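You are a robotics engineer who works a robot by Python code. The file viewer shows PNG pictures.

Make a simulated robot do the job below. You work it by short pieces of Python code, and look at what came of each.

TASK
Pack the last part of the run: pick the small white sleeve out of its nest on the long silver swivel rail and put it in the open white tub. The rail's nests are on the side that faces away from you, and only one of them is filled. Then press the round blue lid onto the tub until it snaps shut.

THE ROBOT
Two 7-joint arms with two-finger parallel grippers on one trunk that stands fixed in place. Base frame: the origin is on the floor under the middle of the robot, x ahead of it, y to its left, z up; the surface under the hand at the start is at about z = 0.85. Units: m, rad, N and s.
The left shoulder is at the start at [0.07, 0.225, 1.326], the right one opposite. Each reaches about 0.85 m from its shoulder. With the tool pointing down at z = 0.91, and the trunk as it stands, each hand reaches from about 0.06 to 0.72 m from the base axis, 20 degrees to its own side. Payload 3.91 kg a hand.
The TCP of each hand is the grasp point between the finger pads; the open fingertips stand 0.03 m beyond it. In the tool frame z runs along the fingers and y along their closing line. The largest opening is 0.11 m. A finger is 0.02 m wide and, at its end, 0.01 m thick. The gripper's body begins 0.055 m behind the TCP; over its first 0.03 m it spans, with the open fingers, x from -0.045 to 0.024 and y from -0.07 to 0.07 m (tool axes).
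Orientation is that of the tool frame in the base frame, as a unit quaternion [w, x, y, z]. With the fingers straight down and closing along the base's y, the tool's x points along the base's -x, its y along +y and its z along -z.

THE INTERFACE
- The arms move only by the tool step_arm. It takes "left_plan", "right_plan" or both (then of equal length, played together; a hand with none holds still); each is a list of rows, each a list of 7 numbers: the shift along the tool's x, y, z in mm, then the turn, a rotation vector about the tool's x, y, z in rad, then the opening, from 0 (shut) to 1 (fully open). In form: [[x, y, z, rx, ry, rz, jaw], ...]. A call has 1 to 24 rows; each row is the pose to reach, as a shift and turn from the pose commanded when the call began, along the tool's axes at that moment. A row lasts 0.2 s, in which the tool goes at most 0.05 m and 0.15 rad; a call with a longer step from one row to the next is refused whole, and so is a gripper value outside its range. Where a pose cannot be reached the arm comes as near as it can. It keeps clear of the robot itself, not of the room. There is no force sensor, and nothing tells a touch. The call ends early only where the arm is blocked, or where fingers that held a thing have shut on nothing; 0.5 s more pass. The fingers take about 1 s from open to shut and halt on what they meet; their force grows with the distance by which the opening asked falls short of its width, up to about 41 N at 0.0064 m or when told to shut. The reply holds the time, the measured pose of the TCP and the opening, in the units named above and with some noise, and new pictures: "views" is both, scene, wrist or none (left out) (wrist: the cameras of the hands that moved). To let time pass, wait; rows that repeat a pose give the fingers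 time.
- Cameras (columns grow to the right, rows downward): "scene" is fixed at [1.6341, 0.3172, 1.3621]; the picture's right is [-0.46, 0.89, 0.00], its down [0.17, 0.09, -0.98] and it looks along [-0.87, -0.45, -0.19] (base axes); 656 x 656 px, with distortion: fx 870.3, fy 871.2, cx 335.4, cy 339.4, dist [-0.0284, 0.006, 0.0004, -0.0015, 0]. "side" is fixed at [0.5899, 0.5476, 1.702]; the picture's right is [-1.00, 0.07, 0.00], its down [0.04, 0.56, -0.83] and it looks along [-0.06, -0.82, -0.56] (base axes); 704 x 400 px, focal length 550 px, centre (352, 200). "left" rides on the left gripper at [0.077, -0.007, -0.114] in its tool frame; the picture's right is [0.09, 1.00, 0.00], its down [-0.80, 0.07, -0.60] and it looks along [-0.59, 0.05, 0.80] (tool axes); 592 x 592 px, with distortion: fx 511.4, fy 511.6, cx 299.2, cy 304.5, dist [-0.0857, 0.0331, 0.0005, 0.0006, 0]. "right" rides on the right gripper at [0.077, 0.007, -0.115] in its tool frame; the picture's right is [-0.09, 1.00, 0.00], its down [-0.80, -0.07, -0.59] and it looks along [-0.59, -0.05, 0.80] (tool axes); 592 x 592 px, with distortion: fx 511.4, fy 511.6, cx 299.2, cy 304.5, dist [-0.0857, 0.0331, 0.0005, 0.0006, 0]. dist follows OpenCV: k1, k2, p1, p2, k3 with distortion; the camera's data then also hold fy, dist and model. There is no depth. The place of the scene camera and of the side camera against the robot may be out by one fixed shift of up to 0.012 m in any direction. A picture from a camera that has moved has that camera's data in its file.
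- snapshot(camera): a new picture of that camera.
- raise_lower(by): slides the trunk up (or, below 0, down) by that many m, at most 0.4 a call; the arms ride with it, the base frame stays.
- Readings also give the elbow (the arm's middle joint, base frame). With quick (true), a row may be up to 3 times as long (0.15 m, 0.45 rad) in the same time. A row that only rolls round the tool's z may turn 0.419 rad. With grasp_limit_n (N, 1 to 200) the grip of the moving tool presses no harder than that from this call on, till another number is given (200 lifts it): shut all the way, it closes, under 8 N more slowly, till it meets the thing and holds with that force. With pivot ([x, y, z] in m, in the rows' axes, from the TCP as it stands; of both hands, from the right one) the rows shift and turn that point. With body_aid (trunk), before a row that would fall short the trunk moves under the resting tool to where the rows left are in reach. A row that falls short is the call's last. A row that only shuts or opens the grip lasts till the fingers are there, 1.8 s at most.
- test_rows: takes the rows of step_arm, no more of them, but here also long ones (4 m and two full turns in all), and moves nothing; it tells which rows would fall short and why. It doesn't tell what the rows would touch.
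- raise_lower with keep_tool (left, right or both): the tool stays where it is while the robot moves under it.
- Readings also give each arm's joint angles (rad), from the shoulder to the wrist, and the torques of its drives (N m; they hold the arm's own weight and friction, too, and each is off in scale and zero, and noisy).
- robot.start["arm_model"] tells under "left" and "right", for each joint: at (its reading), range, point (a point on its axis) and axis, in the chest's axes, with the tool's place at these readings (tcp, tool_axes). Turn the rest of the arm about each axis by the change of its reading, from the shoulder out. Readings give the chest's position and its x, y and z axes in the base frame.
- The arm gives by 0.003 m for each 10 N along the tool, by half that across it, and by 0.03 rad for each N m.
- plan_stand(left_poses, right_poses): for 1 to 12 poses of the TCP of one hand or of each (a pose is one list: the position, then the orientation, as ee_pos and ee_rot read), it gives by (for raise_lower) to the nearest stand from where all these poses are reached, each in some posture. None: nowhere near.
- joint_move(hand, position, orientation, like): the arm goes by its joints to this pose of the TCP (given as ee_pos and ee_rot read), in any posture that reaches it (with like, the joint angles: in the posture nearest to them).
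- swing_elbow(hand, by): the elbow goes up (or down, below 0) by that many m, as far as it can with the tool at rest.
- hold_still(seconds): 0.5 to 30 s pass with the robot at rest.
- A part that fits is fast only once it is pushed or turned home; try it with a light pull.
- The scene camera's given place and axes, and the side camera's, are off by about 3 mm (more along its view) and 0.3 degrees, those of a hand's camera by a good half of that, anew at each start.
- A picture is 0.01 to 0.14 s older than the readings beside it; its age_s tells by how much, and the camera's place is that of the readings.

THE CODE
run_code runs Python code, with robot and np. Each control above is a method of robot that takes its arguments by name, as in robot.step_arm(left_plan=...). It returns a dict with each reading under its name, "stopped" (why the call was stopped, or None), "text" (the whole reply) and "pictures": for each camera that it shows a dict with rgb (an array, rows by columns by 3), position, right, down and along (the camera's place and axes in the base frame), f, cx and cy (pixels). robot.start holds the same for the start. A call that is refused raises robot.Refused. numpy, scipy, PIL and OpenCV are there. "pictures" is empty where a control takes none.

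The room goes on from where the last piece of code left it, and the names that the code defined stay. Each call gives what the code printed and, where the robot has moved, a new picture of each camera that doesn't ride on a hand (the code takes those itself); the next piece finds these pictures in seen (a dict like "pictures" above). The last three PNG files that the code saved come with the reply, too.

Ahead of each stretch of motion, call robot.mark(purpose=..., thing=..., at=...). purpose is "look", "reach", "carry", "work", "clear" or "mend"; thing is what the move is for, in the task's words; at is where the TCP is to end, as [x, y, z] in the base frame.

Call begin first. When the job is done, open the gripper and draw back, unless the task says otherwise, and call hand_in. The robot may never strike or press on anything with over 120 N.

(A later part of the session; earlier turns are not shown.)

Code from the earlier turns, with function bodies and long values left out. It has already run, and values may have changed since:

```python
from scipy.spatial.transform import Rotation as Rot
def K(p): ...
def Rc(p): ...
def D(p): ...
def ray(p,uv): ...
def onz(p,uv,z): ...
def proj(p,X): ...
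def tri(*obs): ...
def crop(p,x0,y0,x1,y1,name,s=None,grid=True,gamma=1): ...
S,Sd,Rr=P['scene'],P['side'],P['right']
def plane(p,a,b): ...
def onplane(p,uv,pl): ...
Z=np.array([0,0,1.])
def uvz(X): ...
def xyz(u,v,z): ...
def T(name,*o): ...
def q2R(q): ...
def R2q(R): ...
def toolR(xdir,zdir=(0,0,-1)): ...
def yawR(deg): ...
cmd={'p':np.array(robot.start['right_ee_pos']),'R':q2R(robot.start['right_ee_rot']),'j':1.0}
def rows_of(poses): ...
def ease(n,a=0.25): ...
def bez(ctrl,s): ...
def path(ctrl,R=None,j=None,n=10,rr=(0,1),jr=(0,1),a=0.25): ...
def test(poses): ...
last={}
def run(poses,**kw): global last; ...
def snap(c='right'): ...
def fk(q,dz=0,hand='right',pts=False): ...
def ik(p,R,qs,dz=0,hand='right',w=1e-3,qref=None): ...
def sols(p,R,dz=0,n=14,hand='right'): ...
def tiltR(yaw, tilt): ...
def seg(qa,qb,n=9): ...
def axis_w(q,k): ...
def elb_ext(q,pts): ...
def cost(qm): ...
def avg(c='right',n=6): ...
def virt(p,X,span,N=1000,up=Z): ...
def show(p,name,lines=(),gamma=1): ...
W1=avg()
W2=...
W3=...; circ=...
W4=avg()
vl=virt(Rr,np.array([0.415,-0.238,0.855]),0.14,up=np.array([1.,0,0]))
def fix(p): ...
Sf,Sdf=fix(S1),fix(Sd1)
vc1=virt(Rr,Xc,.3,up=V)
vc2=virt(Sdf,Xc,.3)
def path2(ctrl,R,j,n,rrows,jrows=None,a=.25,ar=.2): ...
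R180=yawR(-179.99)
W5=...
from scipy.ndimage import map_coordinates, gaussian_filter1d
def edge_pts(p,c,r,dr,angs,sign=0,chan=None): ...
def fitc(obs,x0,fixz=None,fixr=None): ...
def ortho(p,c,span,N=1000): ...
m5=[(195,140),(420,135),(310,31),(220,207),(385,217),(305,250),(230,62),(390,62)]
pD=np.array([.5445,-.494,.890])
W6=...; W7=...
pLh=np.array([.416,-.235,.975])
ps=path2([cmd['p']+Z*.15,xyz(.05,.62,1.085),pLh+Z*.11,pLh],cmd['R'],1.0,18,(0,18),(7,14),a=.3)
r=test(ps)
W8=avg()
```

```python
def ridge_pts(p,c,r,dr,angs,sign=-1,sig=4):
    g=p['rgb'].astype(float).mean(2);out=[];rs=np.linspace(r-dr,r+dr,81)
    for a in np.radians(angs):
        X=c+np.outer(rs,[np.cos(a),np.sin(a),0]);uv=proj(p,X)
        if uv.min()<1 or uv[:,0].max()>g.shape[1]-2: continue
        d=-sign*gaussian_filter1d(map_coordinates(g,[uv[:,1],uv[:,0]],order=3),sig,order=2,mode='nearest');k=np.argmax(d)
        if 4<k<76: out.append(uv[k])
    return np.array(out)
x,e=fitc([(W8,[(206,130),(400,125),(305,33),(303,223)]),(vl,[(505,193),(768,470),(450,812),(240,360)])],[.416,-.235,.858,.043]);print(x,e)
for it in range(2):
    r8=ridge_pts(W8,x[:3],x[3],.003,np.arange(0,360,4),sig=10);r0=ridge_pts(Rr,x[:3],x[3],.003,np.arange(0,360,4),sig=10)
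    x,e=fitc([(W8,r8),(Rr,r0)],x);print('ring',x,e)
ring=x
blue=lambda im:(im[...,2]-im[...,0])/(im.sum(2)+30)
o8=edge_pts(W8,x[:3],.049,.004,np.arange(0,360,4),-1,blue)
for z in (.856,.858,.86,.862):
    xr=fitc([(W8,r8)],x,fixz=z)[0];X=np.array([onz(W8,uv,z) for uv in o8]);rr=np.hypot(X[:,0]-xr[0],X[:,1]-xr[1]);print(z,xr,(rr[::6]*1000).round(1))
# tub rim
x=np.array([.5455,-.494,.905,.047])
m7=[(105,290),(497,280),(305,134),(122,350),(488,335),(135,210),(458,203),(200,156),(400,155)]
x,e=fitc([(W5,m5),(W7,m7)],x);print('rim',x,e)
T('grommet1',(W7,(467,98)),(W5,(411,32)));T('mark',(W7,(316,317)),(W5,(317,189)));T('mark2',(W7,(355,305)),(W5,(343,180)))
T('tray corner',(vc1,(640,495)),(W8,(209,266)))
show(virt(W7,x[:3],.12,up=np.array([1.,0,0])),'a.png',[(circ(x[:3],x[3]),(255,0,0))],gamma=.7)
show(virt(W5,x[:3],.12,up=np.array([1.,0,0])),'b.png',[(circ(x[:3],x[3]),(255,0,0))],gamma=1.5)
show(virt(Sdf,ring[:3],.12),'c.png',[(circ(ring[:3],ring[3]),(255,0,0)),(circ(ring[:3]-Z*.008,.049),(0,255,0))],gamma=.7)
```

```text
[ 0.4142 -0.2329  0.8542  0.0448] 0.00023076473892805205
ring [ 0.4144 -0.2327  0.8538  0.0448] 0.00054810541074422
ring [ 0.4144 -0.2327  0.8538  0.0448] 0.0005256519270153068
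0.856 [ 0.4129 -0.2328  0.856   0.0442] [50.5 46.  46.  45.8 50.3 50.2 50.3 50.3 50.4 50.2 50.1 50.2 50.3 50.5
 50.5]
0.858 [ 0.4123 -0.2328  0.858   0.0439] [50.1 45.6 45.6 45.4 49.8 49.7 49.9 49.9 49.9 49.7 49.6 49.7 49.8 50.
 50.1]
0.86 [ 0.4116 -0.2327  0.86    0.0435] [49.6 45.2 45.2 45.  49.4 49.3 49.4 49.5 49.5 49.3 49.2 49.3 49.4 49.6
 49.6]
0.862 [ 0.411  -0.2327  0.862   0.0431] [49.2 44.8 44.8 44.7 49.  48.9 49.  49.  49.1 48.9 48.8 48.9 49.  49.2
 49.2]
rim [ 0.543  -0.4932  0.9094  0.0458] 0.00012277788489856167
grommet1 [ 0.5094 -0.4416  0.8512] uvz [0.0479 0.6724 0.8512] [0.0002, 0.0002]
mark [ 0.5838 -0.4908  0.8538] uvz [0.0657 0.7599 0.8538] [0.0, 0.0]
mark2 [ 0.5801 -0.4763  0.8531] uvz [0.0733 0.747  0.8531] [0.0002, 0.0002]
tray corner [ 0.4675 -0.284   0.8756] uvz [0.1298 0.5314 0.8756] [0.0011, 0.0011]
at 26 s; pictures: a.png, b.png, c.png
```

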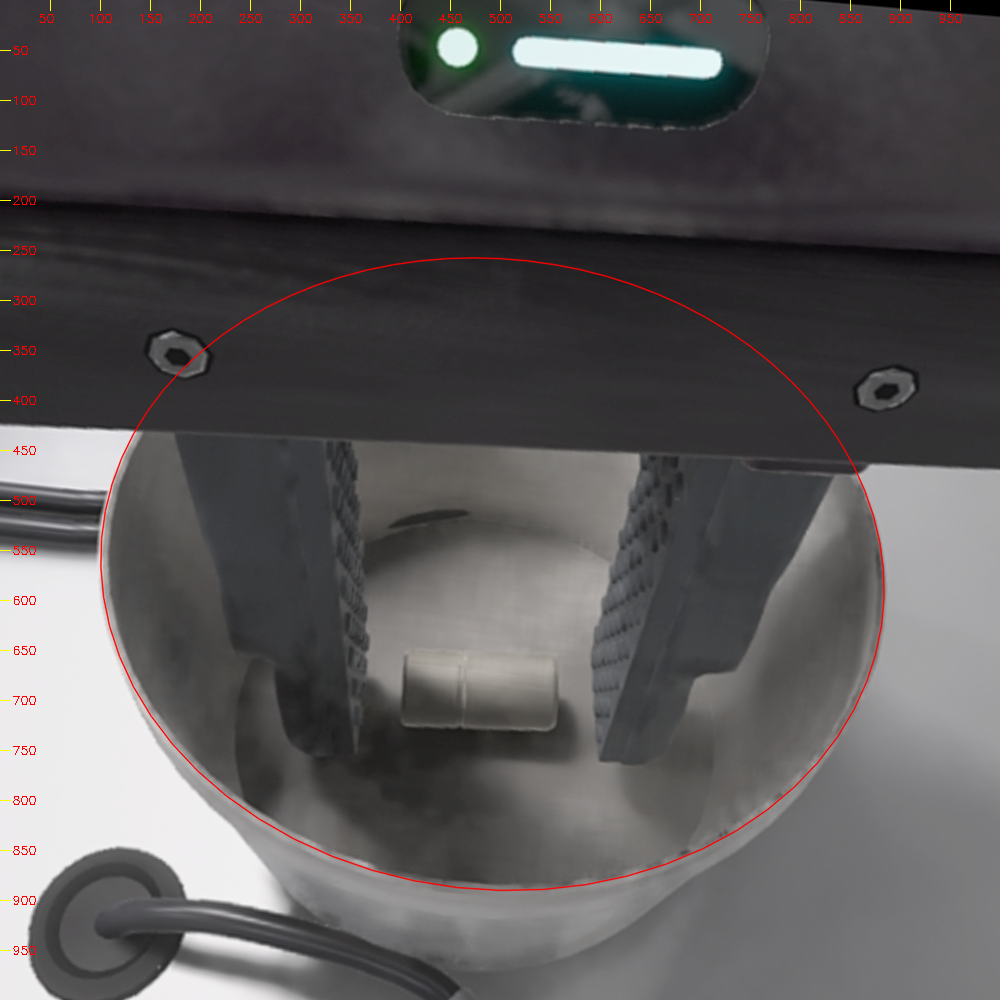

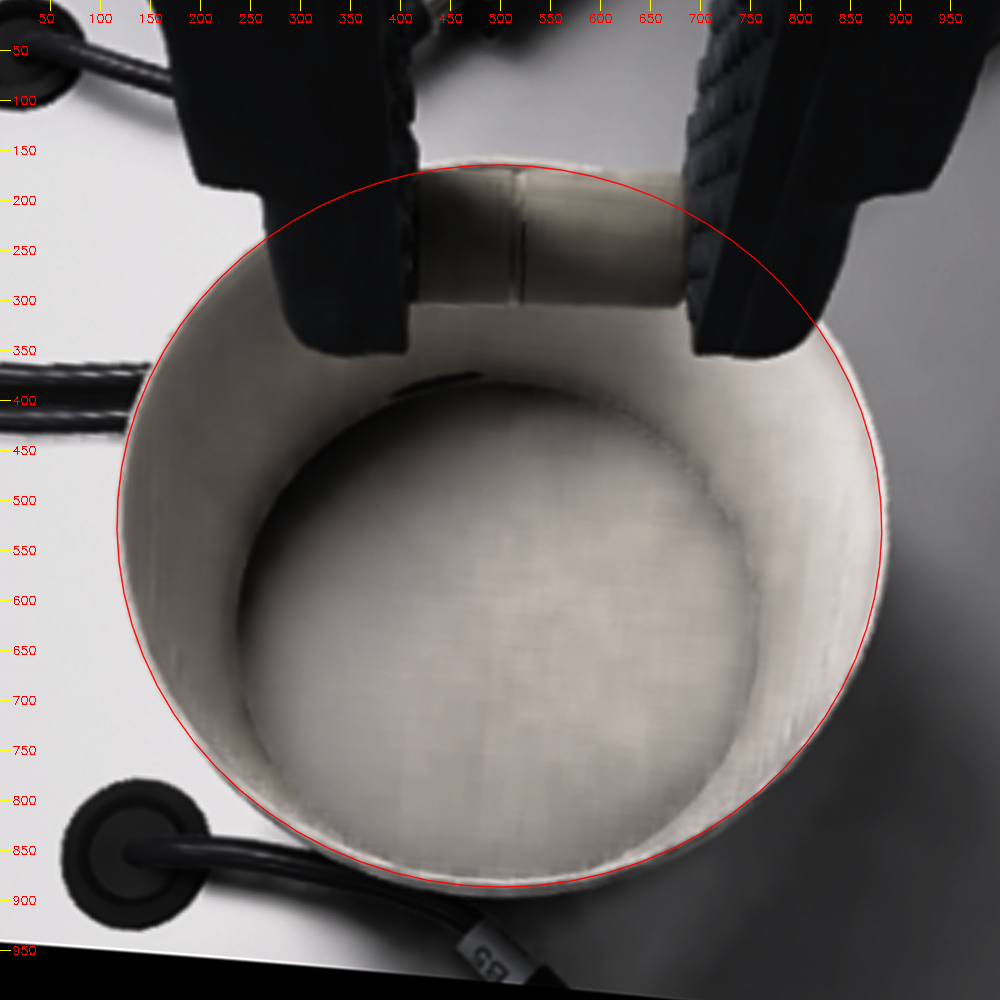

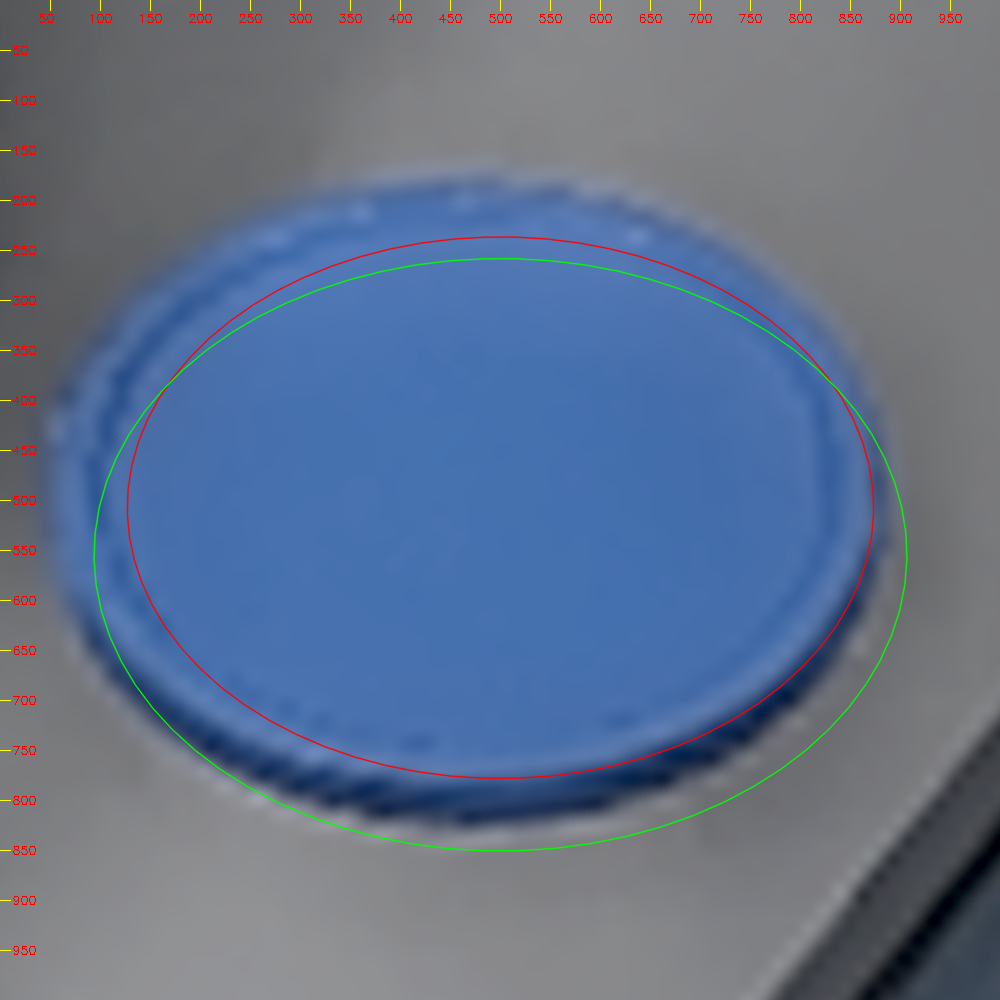

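```python
Rct=q2R(robot.start['right_ee_rot']).inv()*Rot.from_matrix(Rc(Rr))
print(Rct.as_matrix().T)
cam_t=np.array([.077,.007,-.115])
def tcp_from(p):
    Rt=Rot.from_matrix(Rc(p))*Rct.inv();return p['position']-Rt.apply(cam_t),Rt
for nm,p in [('W0',Rr),('W1',W1),('W2',W2),('W3',W3),('W4',W4),('W5',W5),('W6',W6),('W7',W7),('W8',W8)]:
    a,b=tcp_from(p);print(nm,a,(b*R180.inv()).as_rotvec())
def intool(p,uv,z):
    a,b=tcp_from(p);o,d=ray(p,uv);o=b.inv().apply(o-a);d=b.inv().apply(d);return o+d*(z-o[2])/d[2]
for uv in [(119,213),(482,183),(136,266),(475,239)]: print(intool(W8,uv,.03))
for uv in [(256,201),(339,193)]: print(intool(W5,uv,.03))
print(cmd['p'])
```

```text
[[-0.0904  0.9959 -0.0008]
 [-0.7995 -0.0731 -0.5962]
 [-0.5938 -0.0533  0.8029]]
W0 [ 0.3756 -0.4535  1.2175] [-0.      0.002   0.0018]
W1 [ 0.5886 -0.3568  1.1702] [ 0.2263 -0.6927  1.416 ]
W2 [ 0.6855 -0.2797  1.1602] [-0.2296  0.094   2.3482]
W3 [ 0.6867 -0.2737  1.1005] [-0.1649  0.0692  2.3536]
W4 [ 0.6878 -0.2714  1.0887] [-0.1684  0.065   2.3485]
W5 [ 0.5463 -0.4971  0.9991] [-0.0026  0.0047  0.0036]
W6 [ 0.5435 -0.4932  0.8893] [-0.0017  0.0043  0.0024]
W7 [ 0.5437 -0.4936  0.889 ] [-0.0012  0.0052  0.0024]
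W8 [ 0.4136 -0.235   0.9747] [0.0015 0.0066 0.0014]
[ 0.0107 -0.056   0.03  ]
[0.0105 0.0569 0.03  ]
[-0.0091 -0.056   0.03  ]
[-0.009   0.0568  0.03  ]
[ 0.0105 -0.0123  0.03  ]
[0.0109 0.0133 0.03  ]
[ 0.416 -0.235  0.975]
at 26 s; pictures: none, as the robot has not moved
```

```python
pLg=np.array([.4142,-.2333,.8823])
ps=path([pLg+Z*.05,pLg],n=7,a=.4)
r=test(ps)
if 'every row' in r['text']:
    robot.mark(purpose='reach',thing='round blue lid',at=[float(x) for x in pLg])
    run(ps);W9=avg();crop(W9,0,0,592,400,'a.png',2)
    print(tcp_from(W9)[0],(tcp_from(W9)[1]*R180.inv()).as_rotvec())
    x=np.array([.412,-.2328,.859,.0437])
    for it in range(2):
        r9=ridge_pts(W9,x[:3],x[3],.003,np.r_[35:325:4],sig=10)
        x,e=fitc([(W8,r8),(W9,r9)],x);print('ring',x,e)
    ring=x
```

```text
every row is in reach
stopped: None t 27.3 pos [ 0.4136 -0.2337  0.8827] uvz [0.1272 0.4577 0.8827] err mm [-0.6 -0.4  0.4] rot err [ 0.006   0.004  -0.0022] w 0.1101
 q [1.485, 0.85, -2.084, 1.803, -1.014, -0.18, 2.489] tau [13.31, 0.8, 7.76, -0.28, 0.06, 0.09, -0.02] elbow [0.2782, -0.4389, 1.2978] chest [0.0048, -0.0002, 1.3268]
[ 0.4129 -0.2338  0.8809] [0.0014 0.0055 0.    ]
ring [ 0.4112 -0.233   0.8622  0.0428] 0.00039116381923994664
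ring [ 0.4111 -0.2329  0.8619  0.043 ] 0.0002797961973395949
at 27 s; pictures: scene, side, a.png
```

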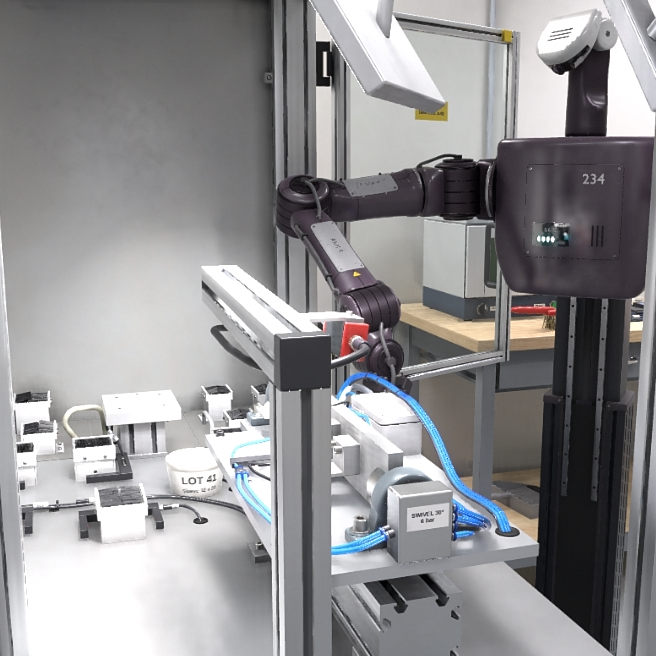

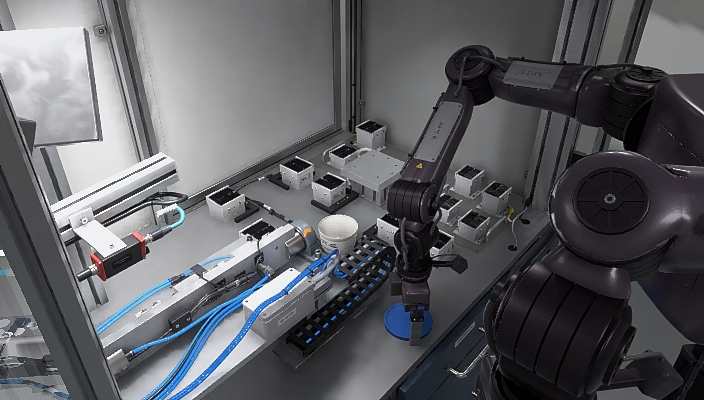

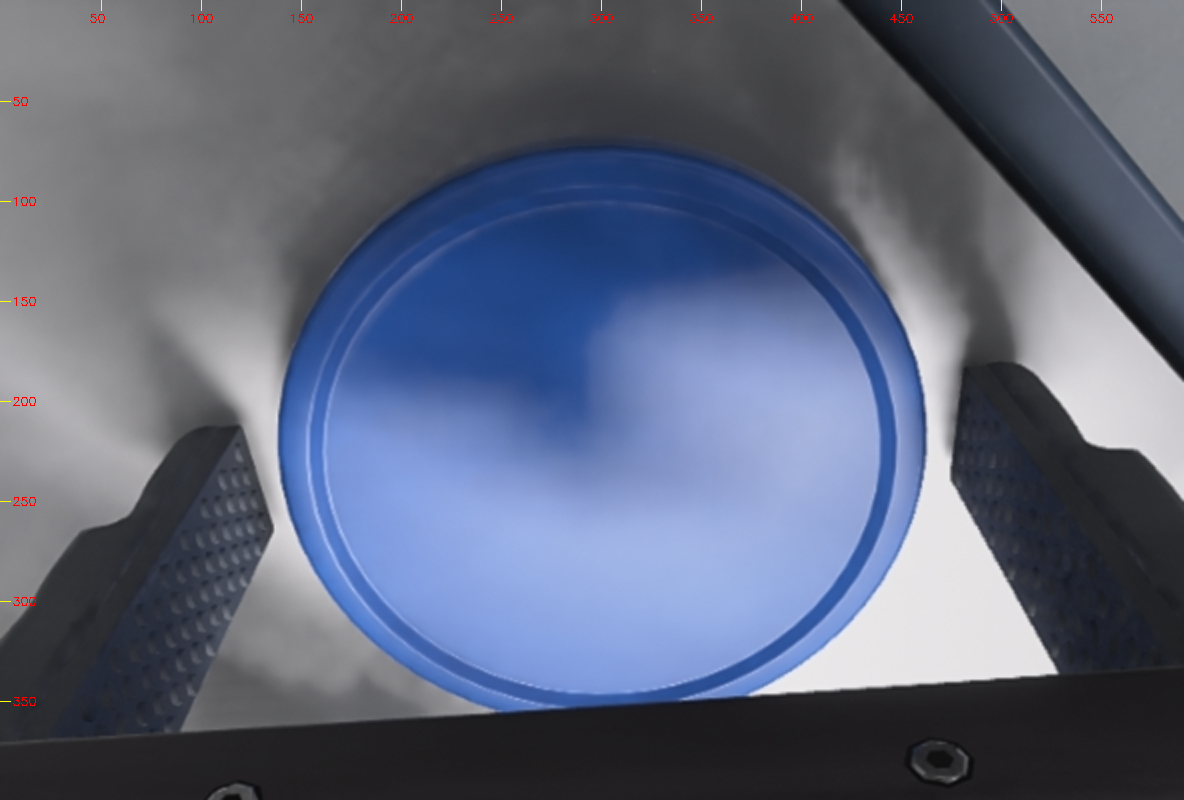

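```python
robot.mark(purpose='reach',thing='round blue lid',at=[float(x) for x in pLg])
run([(cmd['p'],cmd['R'],0.0)],grasp_limit_n=30);W10=avg();crop(W10,0,0,592,400,'a.png',2)
print(tcp_from(W10)[0],(tcp_from(W10)[1]*R180.inv()).as_rotvec())
pTh=np.array([.5455,-.4935,.968])
ps=path2([cmd['p']+xyz(0,-.012,.19),xyz(.06,.58,1.085),pTh+Z*.11,pTh],cmd['R'],0.0,22,(0,22),a=.3)
for p,R,j in ps: print(uvz(p).round(3),end=' ')
r=test(ps)
```

```text
stopped: None t 29.1 pos [ 0.4151 -0.233   0.8832] uvz [0.1288 0.4583 0.8832] err mm [0.9 0.3 0.9] rot err [-0.      0.004  -0.0022] w 0.101
 q [1.487, 0.848, -2.084, 1.803, -1.019, -0.182, 2.492] tau [12.81, 1.97, 7.29, -0.58, -0.07, 0.06, 0.02] elbow [0.2797, -0.4368, 1.2979] chest [0.0045, 0.0001, 1.3268]
[ 0.4128 -0.2335  0.8834] [-0.0012  0.0053  0.0016]
[0.128 0.458 0.883] [0.128 0.458 0.887] [0.128 0.457 0.898] [0.128 0.456 0.917] [0.127 0.456 0.944] [0.125 0.457 0.976] [0.122 0.462 1.01 ] [0.116 0.471 1.043] [0.106 0.49  1.069] [0.091 0.519 1.079] [0.077 0.551 1.081] [0.065 0.583 1.083] [0.056 0.617 1.083] [0.049 0.65  1.082] [0.044 0.684 1.076] [0.04  0.711 1.057] [0.038 0.726 1.028] [0.037 0.732 1.003] [0.037 0.734 0.984] [0.037 0.735 0.973] [0.037 0.735 0.969] [0.037 0.735 0.968] every row is in reach
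at 29 s; pictures: scene, side, a.png
```

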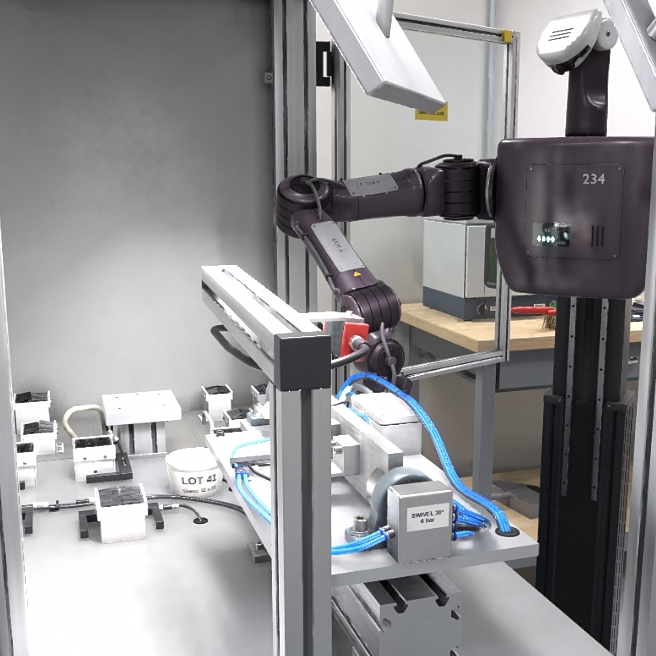

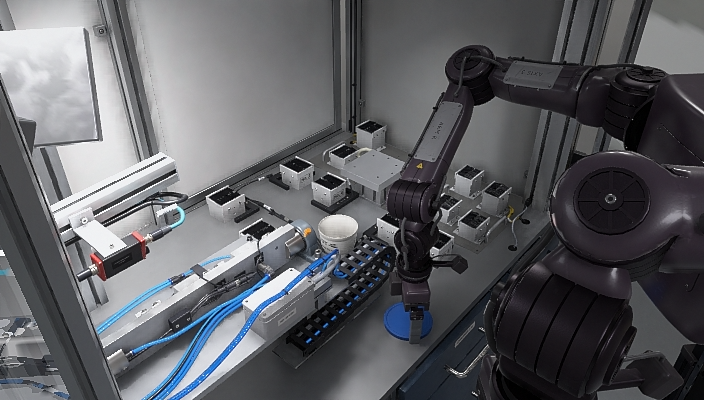

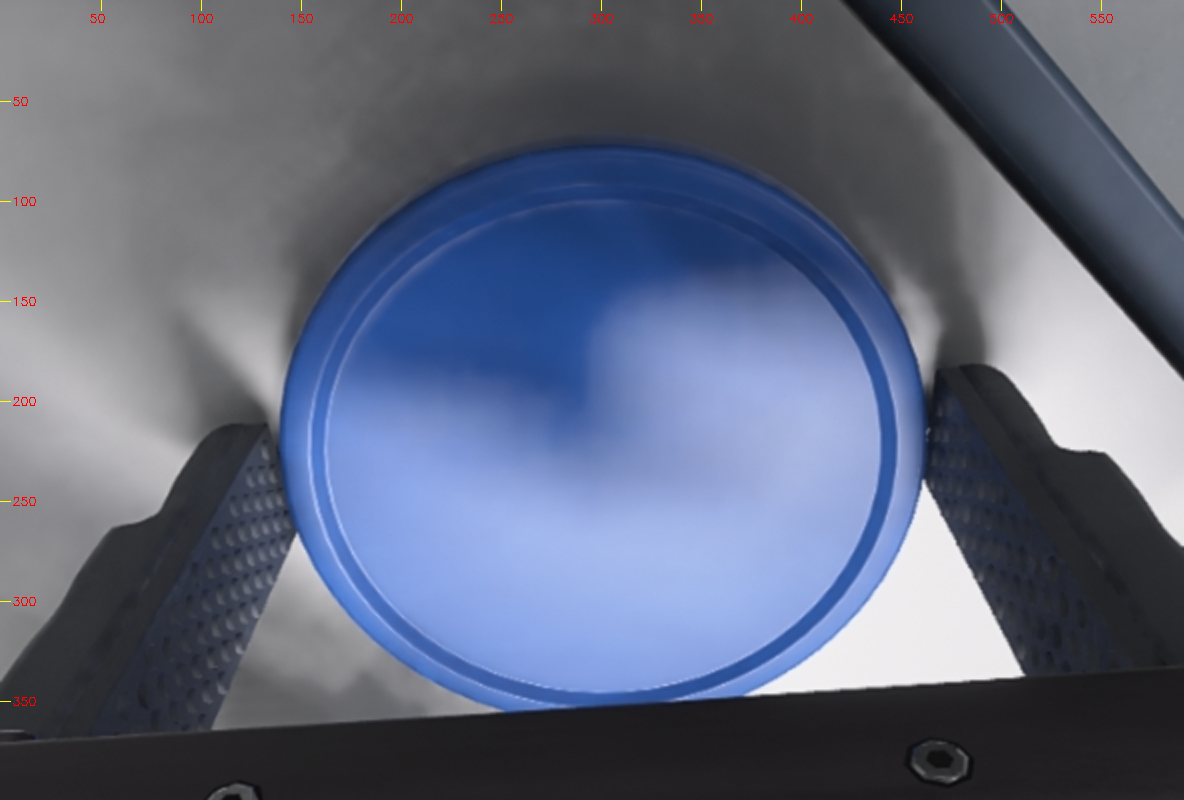

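```python
SdT=fix(avg('side',10));ST=fix(avg('scene',10))
pTh=np.array([.5458,-.4938,.958])
ps=path2([cmd['p']+xyz(0,-.012,.19),xyz(.06,.58,1.085),pTh+Z*.12,pTh],cmd['R'],0.0,22,(0,22),a=.3)
r=test(ps)
if 'every row' in r['text']:
    robot.mark(purpose='carry',thing='round blue lid',at=[.5458,-.4938,.94])
    run(ps);W11=avg();crop(W11,0,0,592,400,'a.png',2)
    print(tcp_from(W11)[0],(tcp_from(W11)[1]*R180.inv()).as_rotvec())
    Sd11=fix(avg('side',10));S11=fix(avg('scene',10))
    Xt=np.array([.544,-.4935,.905])
    show(virt(Sd11,Xt,.16),'b.png');show(virt(S11,Xt,.16),'c.png',gamma=1.5)
```

```text
every row is in reach
stopped: None t 34.2 pos [ 0.5472 -0.4941  0.9583] uvz [0.0375 0.7363 0.9583] err mm [ 1.4 -0.3  0.3] rot err [-0.     -0.     -0.0022] w 0.101
 q [1.63, 0.883, -2.149, 0.953, -1.141, 0.33, 1.703] tau [16.64, -0.31, 6.17, -4.13, -0.07, 0.09, -0.01] elbow [0.2718, -0.4452, 1.3265] chest [0.005, -0.0019, 1.326]
[ 0.5454 -0.495   0.9589] [-0.0011  0.0036  0.0002]
at 34 s; pictures: scene, side, a.png, b.png, c.png
```

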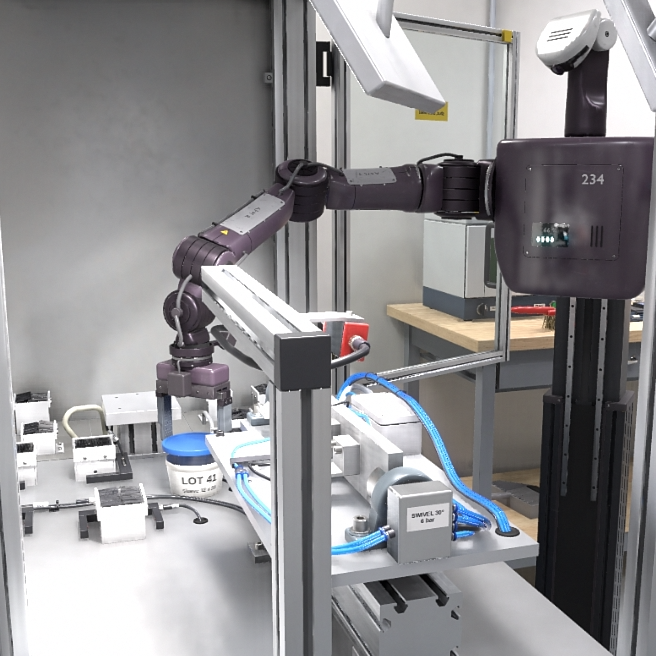

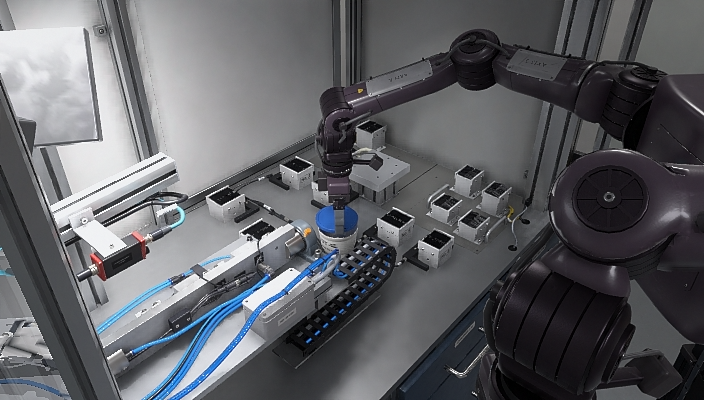

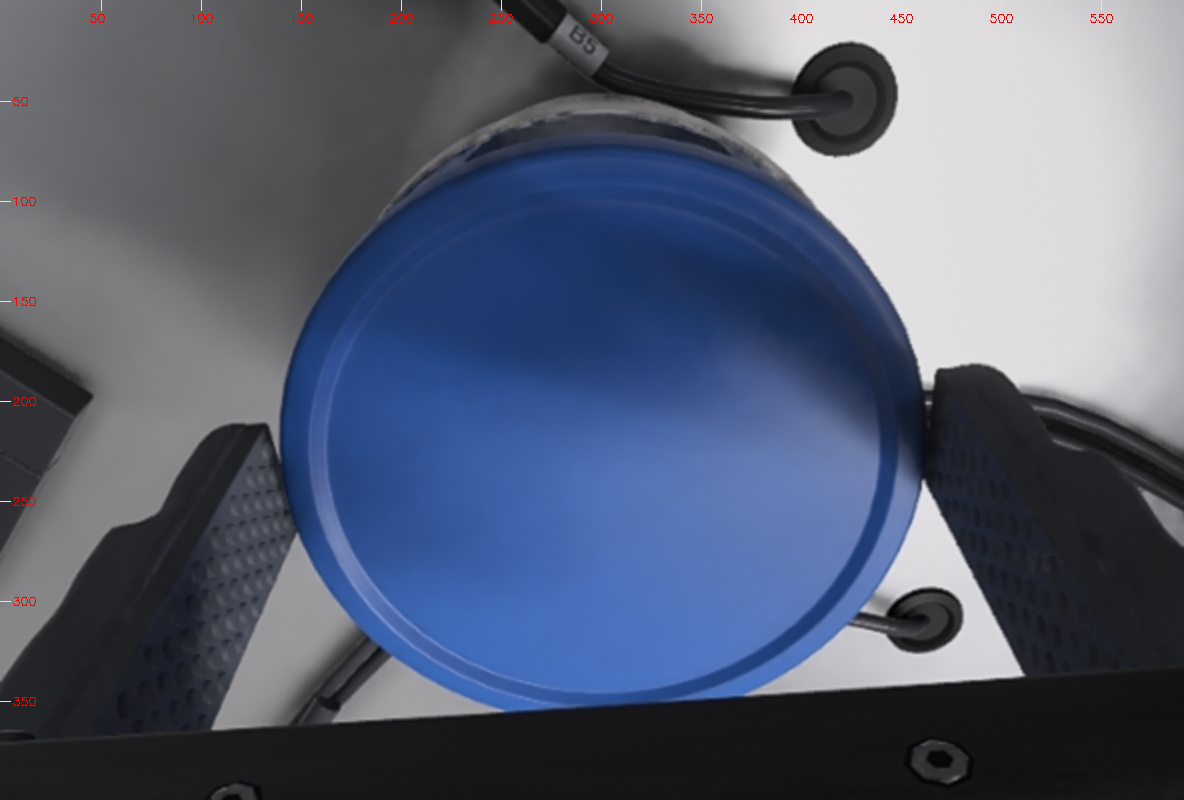

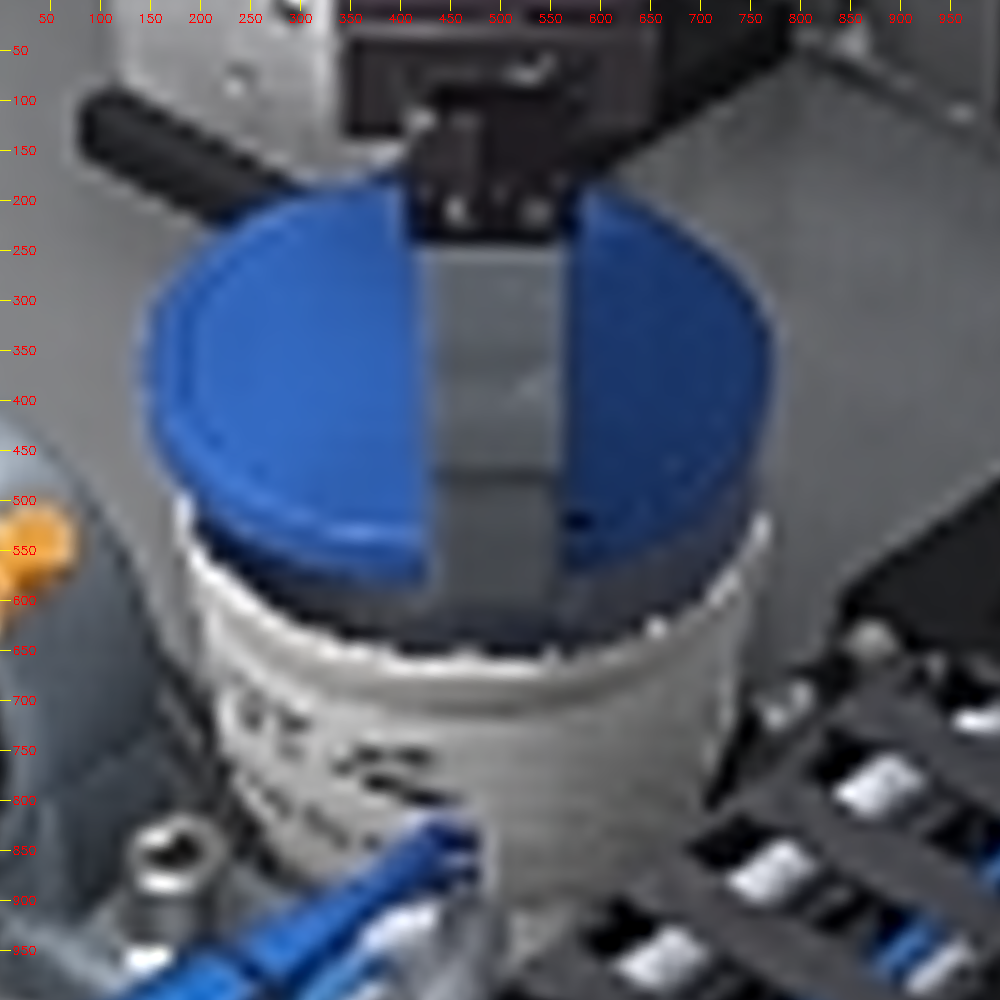

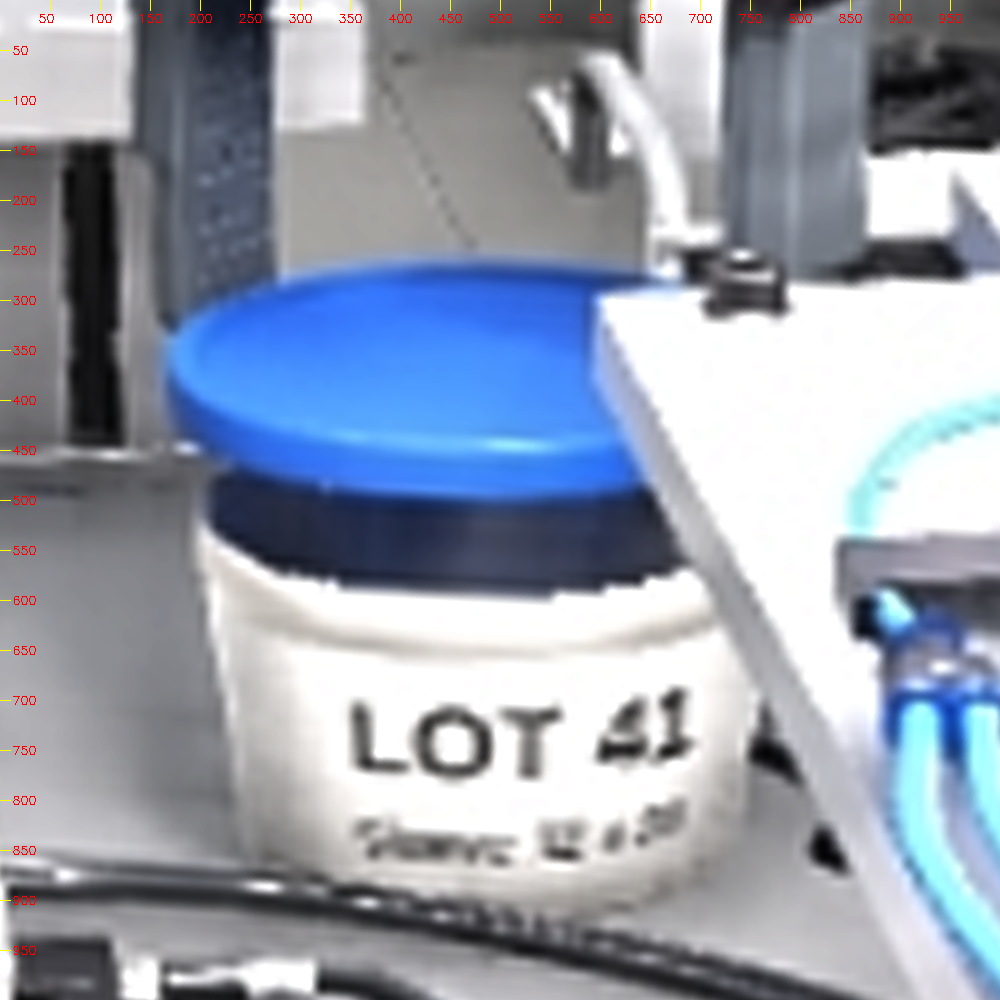

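```python
G={}
for nm,p in [('W5',W5),('W6',W6),('W7',W7),('W11',W11)]:
    x=np.array([.5094,-.4416,.851,.013])
    for it in range(3):
        g=edge_pts(p,x[:3],x[3],.003,np.r_[-40:220:6],+1);x,e=fitc([(p,g)],x,fixz=.851)
    G[nm]=x;print(nm,'grommet',x,round(e,5))
for nm,p,m in [('W5',W5,m5),('W7',W7,m7)]:
    for z in (.906,.908,.910):
        x,e=fitc([(p,m)],[.543,-.493,z,.046],fixz=z);print(nm,z,x,'rel grommet',x[:2]-G[nm][:2],'-> in W11',x[:2]-G[nm][:2]+G['W11'][:2])
x=np.array([.5454,-.4943,.933,.0507])
for it in range(3):
    o=edge_pts(W11,x[:3],x[3],.003,np.r_[30:75:3,105:135:3,-75:-25:3,-135:-105:3],-1,blue);x,e=fitc([(W11,o)],x,fixr=.0507);
print('lid in W11',x,e)
tc=np.array([.5432,-.4938,.908])
show(virt(W11,tc,.13,up=np.array([1.,0,0])),'a.png',[(circ(x[:3],x[3]),(255,0,0)),(circ(tc,.0463),(0,255,0))],gamma=.6)
```

```text
W5 grommet [ 0.5097 -0.4417  0.851   0.0108] 6e-05
W6 grommet [ 0.5099 -0.4414  0.851   0.0109] 8e-05
W7 grommet [ 0.5099 -0.4413  0.851   0.0109] 8e-05
W11 grommet [ 0.51   -0.4422  0.851   0.0108] 1e-05
W5 0.906 [ 0.5441 -0.4934  0.906   0.0467] rel grommet [ 0.0344 -0.0517] -> in W11 [ 0.5444 -0.494 ]
W5 0.908 [ 0.5434 -0.4934  0.908   0.0462] rel grommet [ 0.0337 -0.0517] -> in W11 [ 0.5436 -0.4939]
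W5 0.91 [ 0.5427 -0.4934  0.91    0.0458] rel grommet [ 0.033  -0.0517] -> in W11 [ 0.5429 -0.4939]
W7 0.906 [ 0.5457 -0.4932  0.906   0.0473] rel grommet [ 0.0358 -0.0519] -> in W11 [ 0.5458 -0.4941]
W7 0.908 [ 0.5441 -0.4931  0.908   0.0463] rel grommet [ 0.0342 -0.0517] -> in W11 [ 0.5442 -0.494 ]
W7 0.91 [ 0.5425 -0.493   0.91    0.0454] rel grommet [ 0.0327 -0.0516] -> in W11 [ 0.5426 -0.4938]
lid in W11 [ 0.5485 -0.4946  0.9327  0.0507] 7.454476300806923e-05
at 34 s; pictures: a.png
```

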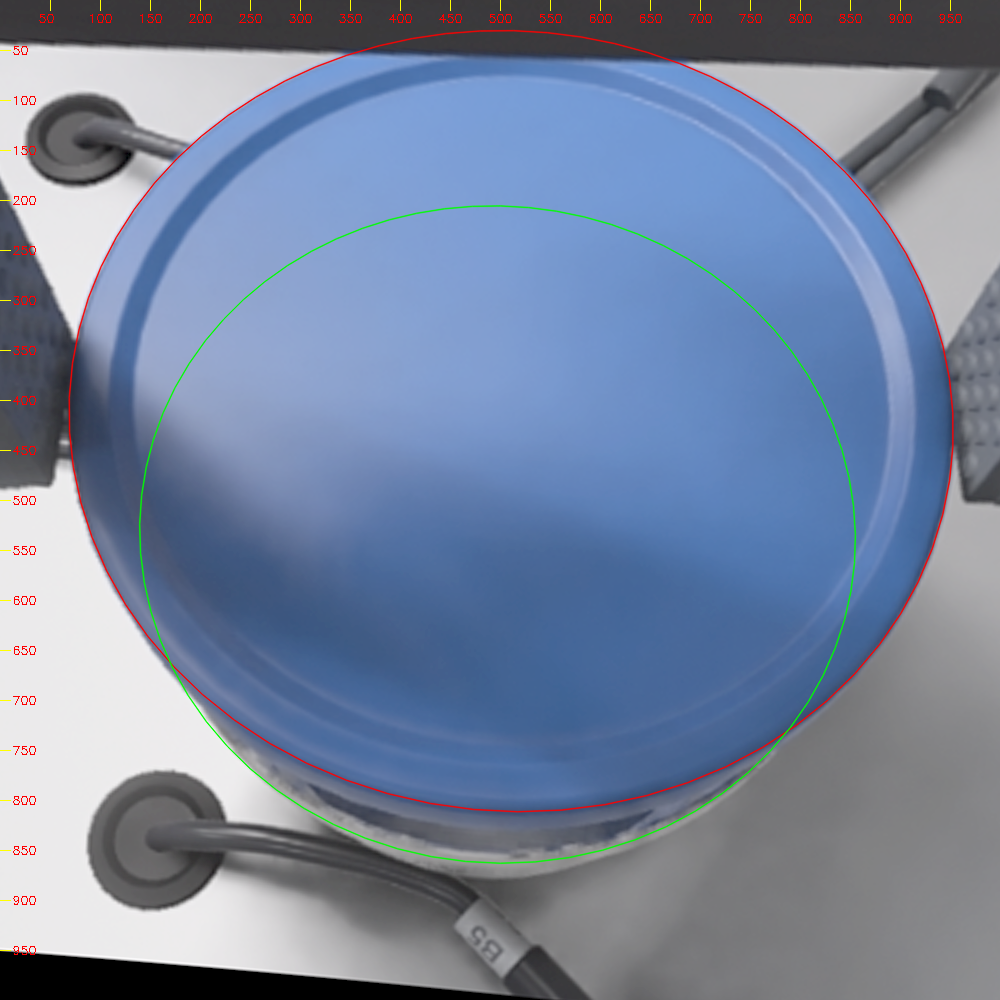

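```python
x=np.array([.548,-.4935,.905,.047])
for it in range(3):
    o=edge_pts(SdT,x[:3],x[3],.007,np.r_[-185:10:5],-1);x,e=fitc([(SdT,o)],x,fixz=.905)
print('tub side',x,e)
y=np.array([.551,-.4935,.929,.05])
for it in range(3):
    o=edge_pts(Sd11,y[:3],y[3],.007,np.r_[-25:20:3,160:205:3],-1,lambda im:im[...,2]-im[...,0]);y,e=fitc([(Sd11,o)],y,fixz=.929)
print('lid side',y,e)
dx=np.clip(-(0.5*(y[0]-x[0])+0.5*.004),-.004,-.002);print(dx)
tau0=np.array(last['right_joint torques'])
pc=cmd['p']+[dx,.0006,0]
ps=[(np.array([*(cmd['p'][:2]+(pc-cmd['p'])[:2]*f),z]),cmd['R'],0.0) for f,z in [(.5,.956),(1,.951),(1,.946),(1,.942),(1,.938),(1,.934),(1,.930),(1,.927)]]
robot.mark(purpose='work',thing='round blue lid',at=[float(v) for v in ps[-1][0]])
run(ps);W12=avg();crop(W12,0,0,592,400,'a.png',2)
def force(r,tau0):
    q=np.array(r['right_joint angles']);J=np.array([(fk(q+1e-4*np.eye(7)[i])[0]-fk(q)[0])/1e-4 for i in range(7)])
    return np.linalg.lstsq(J,np.array(r['right_joint torques'])-tau0,rcond=None)[0]
print('force',force(last,tau0),tcp_from(W12)[0])
Sd12=fix(avg('side',10));S12=fix(avg('scene',10))
show(virt(Sd12,Xt,.16),'b.png');show(virt(S12,Xt,.16),'c.png',gamma=1.5)
```

```text
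tub side [ 0.5482 -0.4975  0.905   0.0476] 0.0003064416214597146
lid side [ 0.5506 -0.4986  0.929   0.05  ] 0.0001889682118144352
-0.0031575671737495963
stopped: None t 36.3 pos [ 0.5426 -0.4938  0.9357] uvz [0.0345 0.7328 0.9357] err mm [-0.0424 -0.6     8.7   ] rot err [-0.002  -0.004  -0.0062] w 0.101
 q [1.562, 0.869, -2.135, 0.923, -1.089, 0.323, 1.712] tau [8.14, -1.96, 4.31, -1.18, 0.84, 0.68, 0.02] elbow [0.2756, -0.4435, 1.3124] chest [0.003, 0.0002, 1.3252]
force [  2.8591   2.4365 -20.1025] [ 0.5414 -0.4943  0.9354]
at 37 s; pictures: scene, side, a.png, b.png, c.png
```

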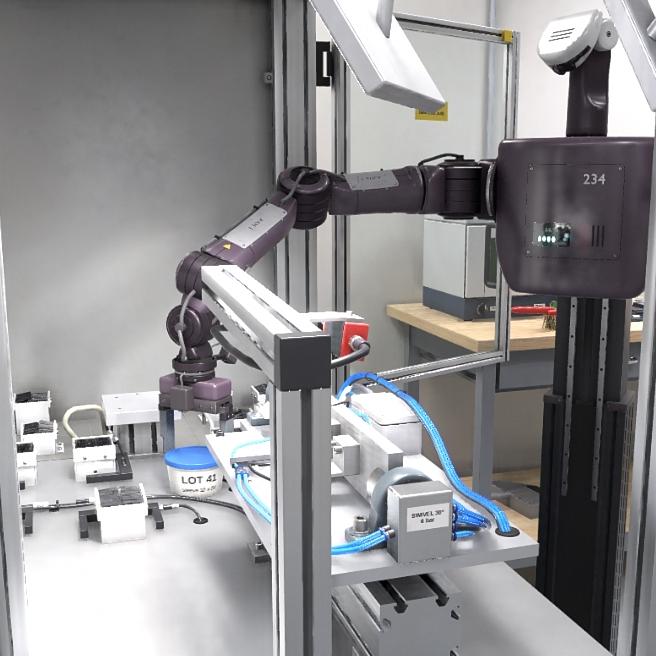

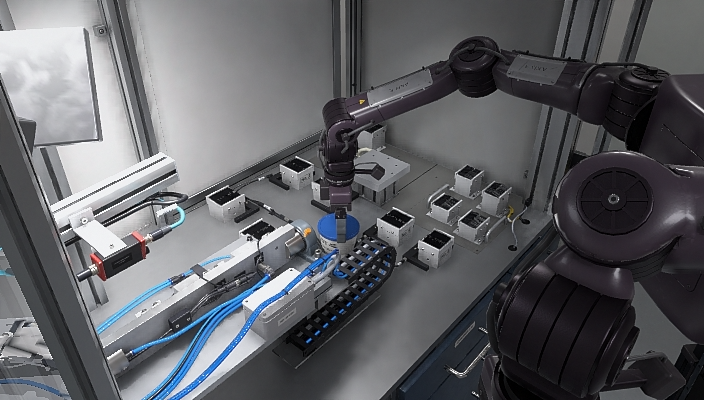

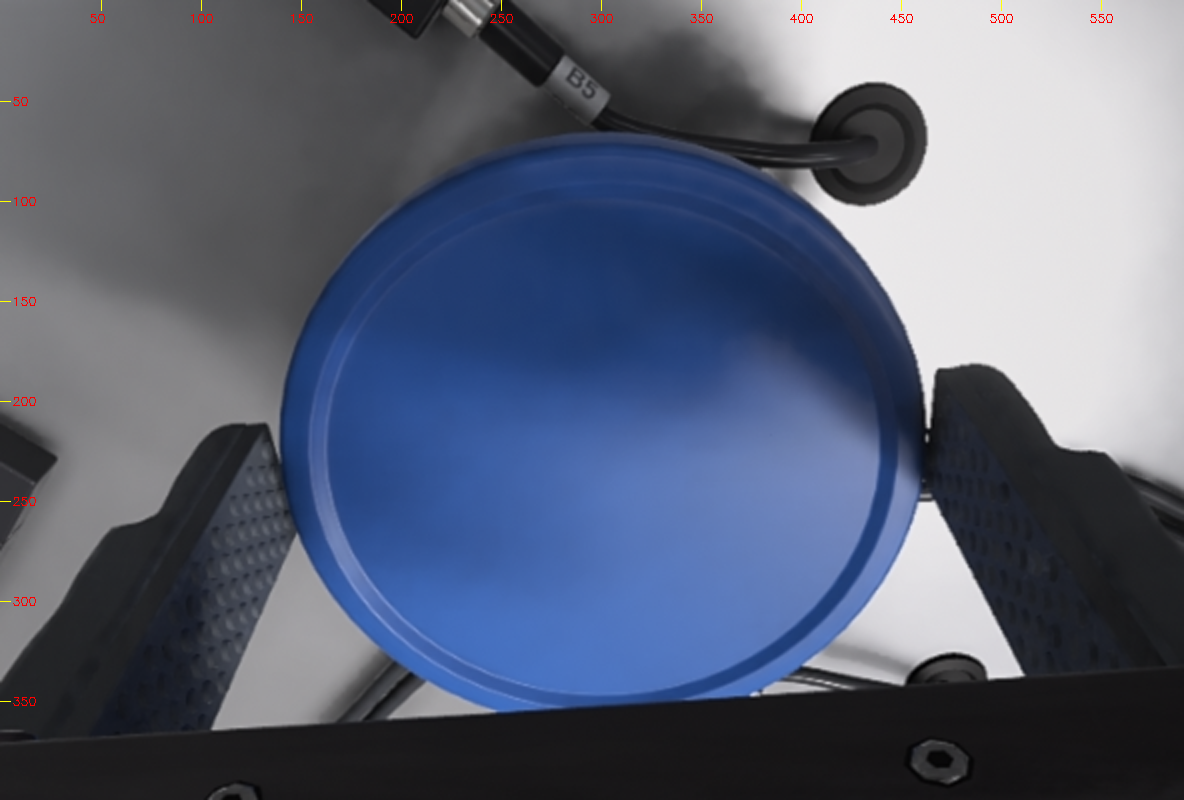

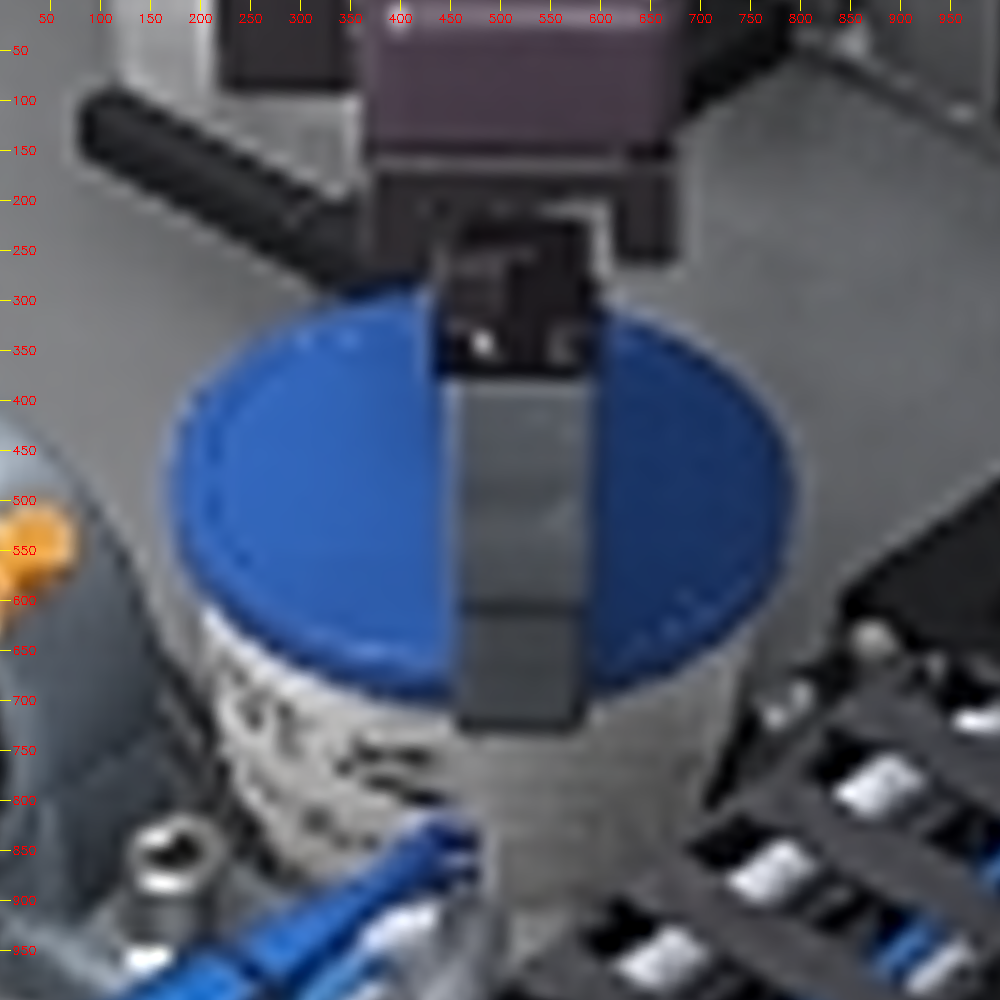

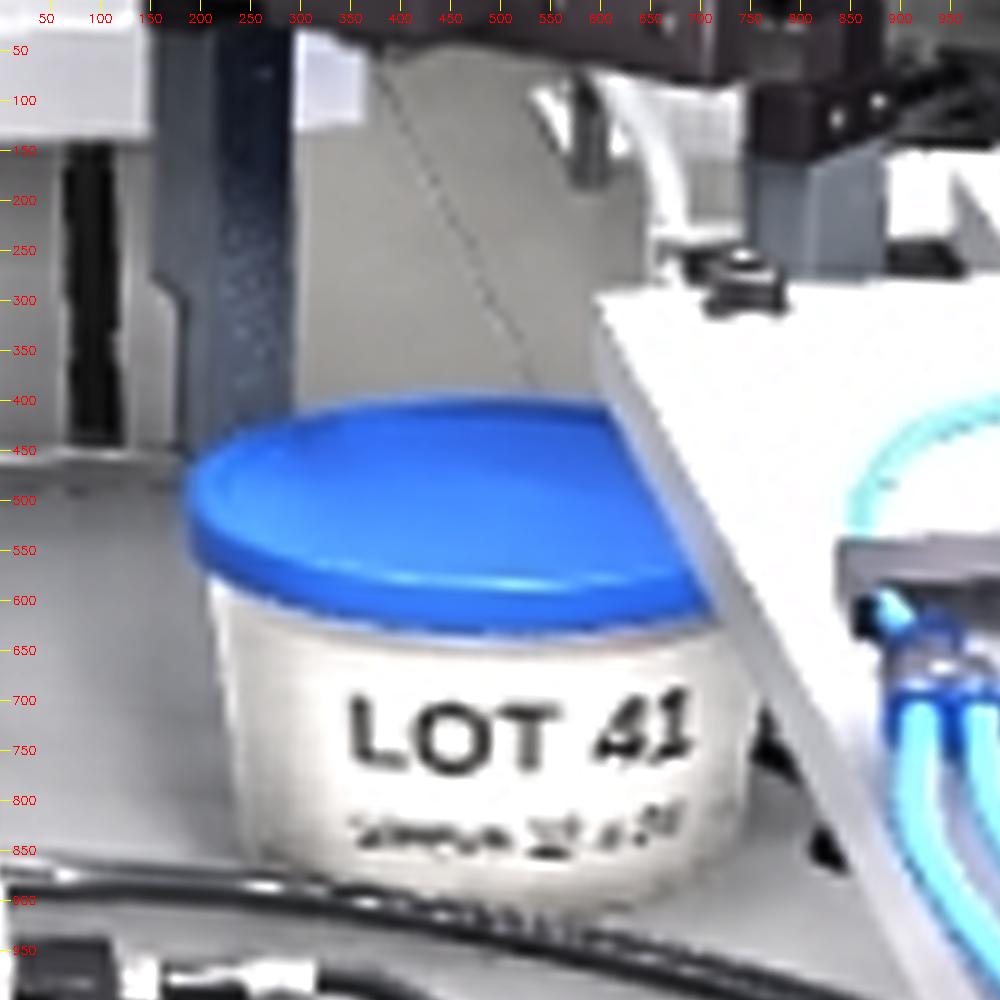

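```python
ps=[(np.array([*cmd['p'][:2],z]),cmd['R'],0.0) for z in (.9245,.922,.920)]
robot.mark(purpose='work',thing='round blue lid',at=[float(v) for v in ps[-1][0]])
run(ps,grasp_limit_n=41);W13=avg();crop(W13,0,0,592,400,'a.png',2)
print('force',force(last,tau0),tcp_from(W13)[0])
Sd13=fix(avg('side',10));S13=fix(avg('scene',10))
show(virt(Sd13,Xt,.16),'b.png');show(virt(S13,Xt,.16),'c.png',gamma=1.5)
def lidrow(p):
    im=p['rgb'].astype(float)[425:485,176:200];b=np.clip((im[...,2]-im[...,0])-40,0,100);return (b.sum(1)*np.arange(425,485)).sum()/b.sum()
print([round(lidrow(p),2) for p in (S11,S12,S13)])
```

```text
stopped: None t 38.0 pos [ 0.5425 -0.4944  0.9332] uvz [0.034  0.7332 0.9332] err mm [-0.1424 -1.2    13.2   ] rot err [-0.006  -0.008  -0.0082] w 0.1013
 q [1.552, 0.859, -2.133, 0.901, -1.084, 0.328, 1.709] tau [4.14, -2.69, 3.03, 0.72, 1.25, 1.06, -0.09] elbow [0.2763, -0.4407, 1.3125] chest [-0.0001, 0.0012, 1.3265]
force [  3.2153   3.8706 -29.0792] [ 0.5417 -0.4951  0.9323]
[np.float64(444.22), np.float64(457.43), np.float64(457.64)]
at 38 s; pictures: scene, side, a.png, b.png, c.png
```

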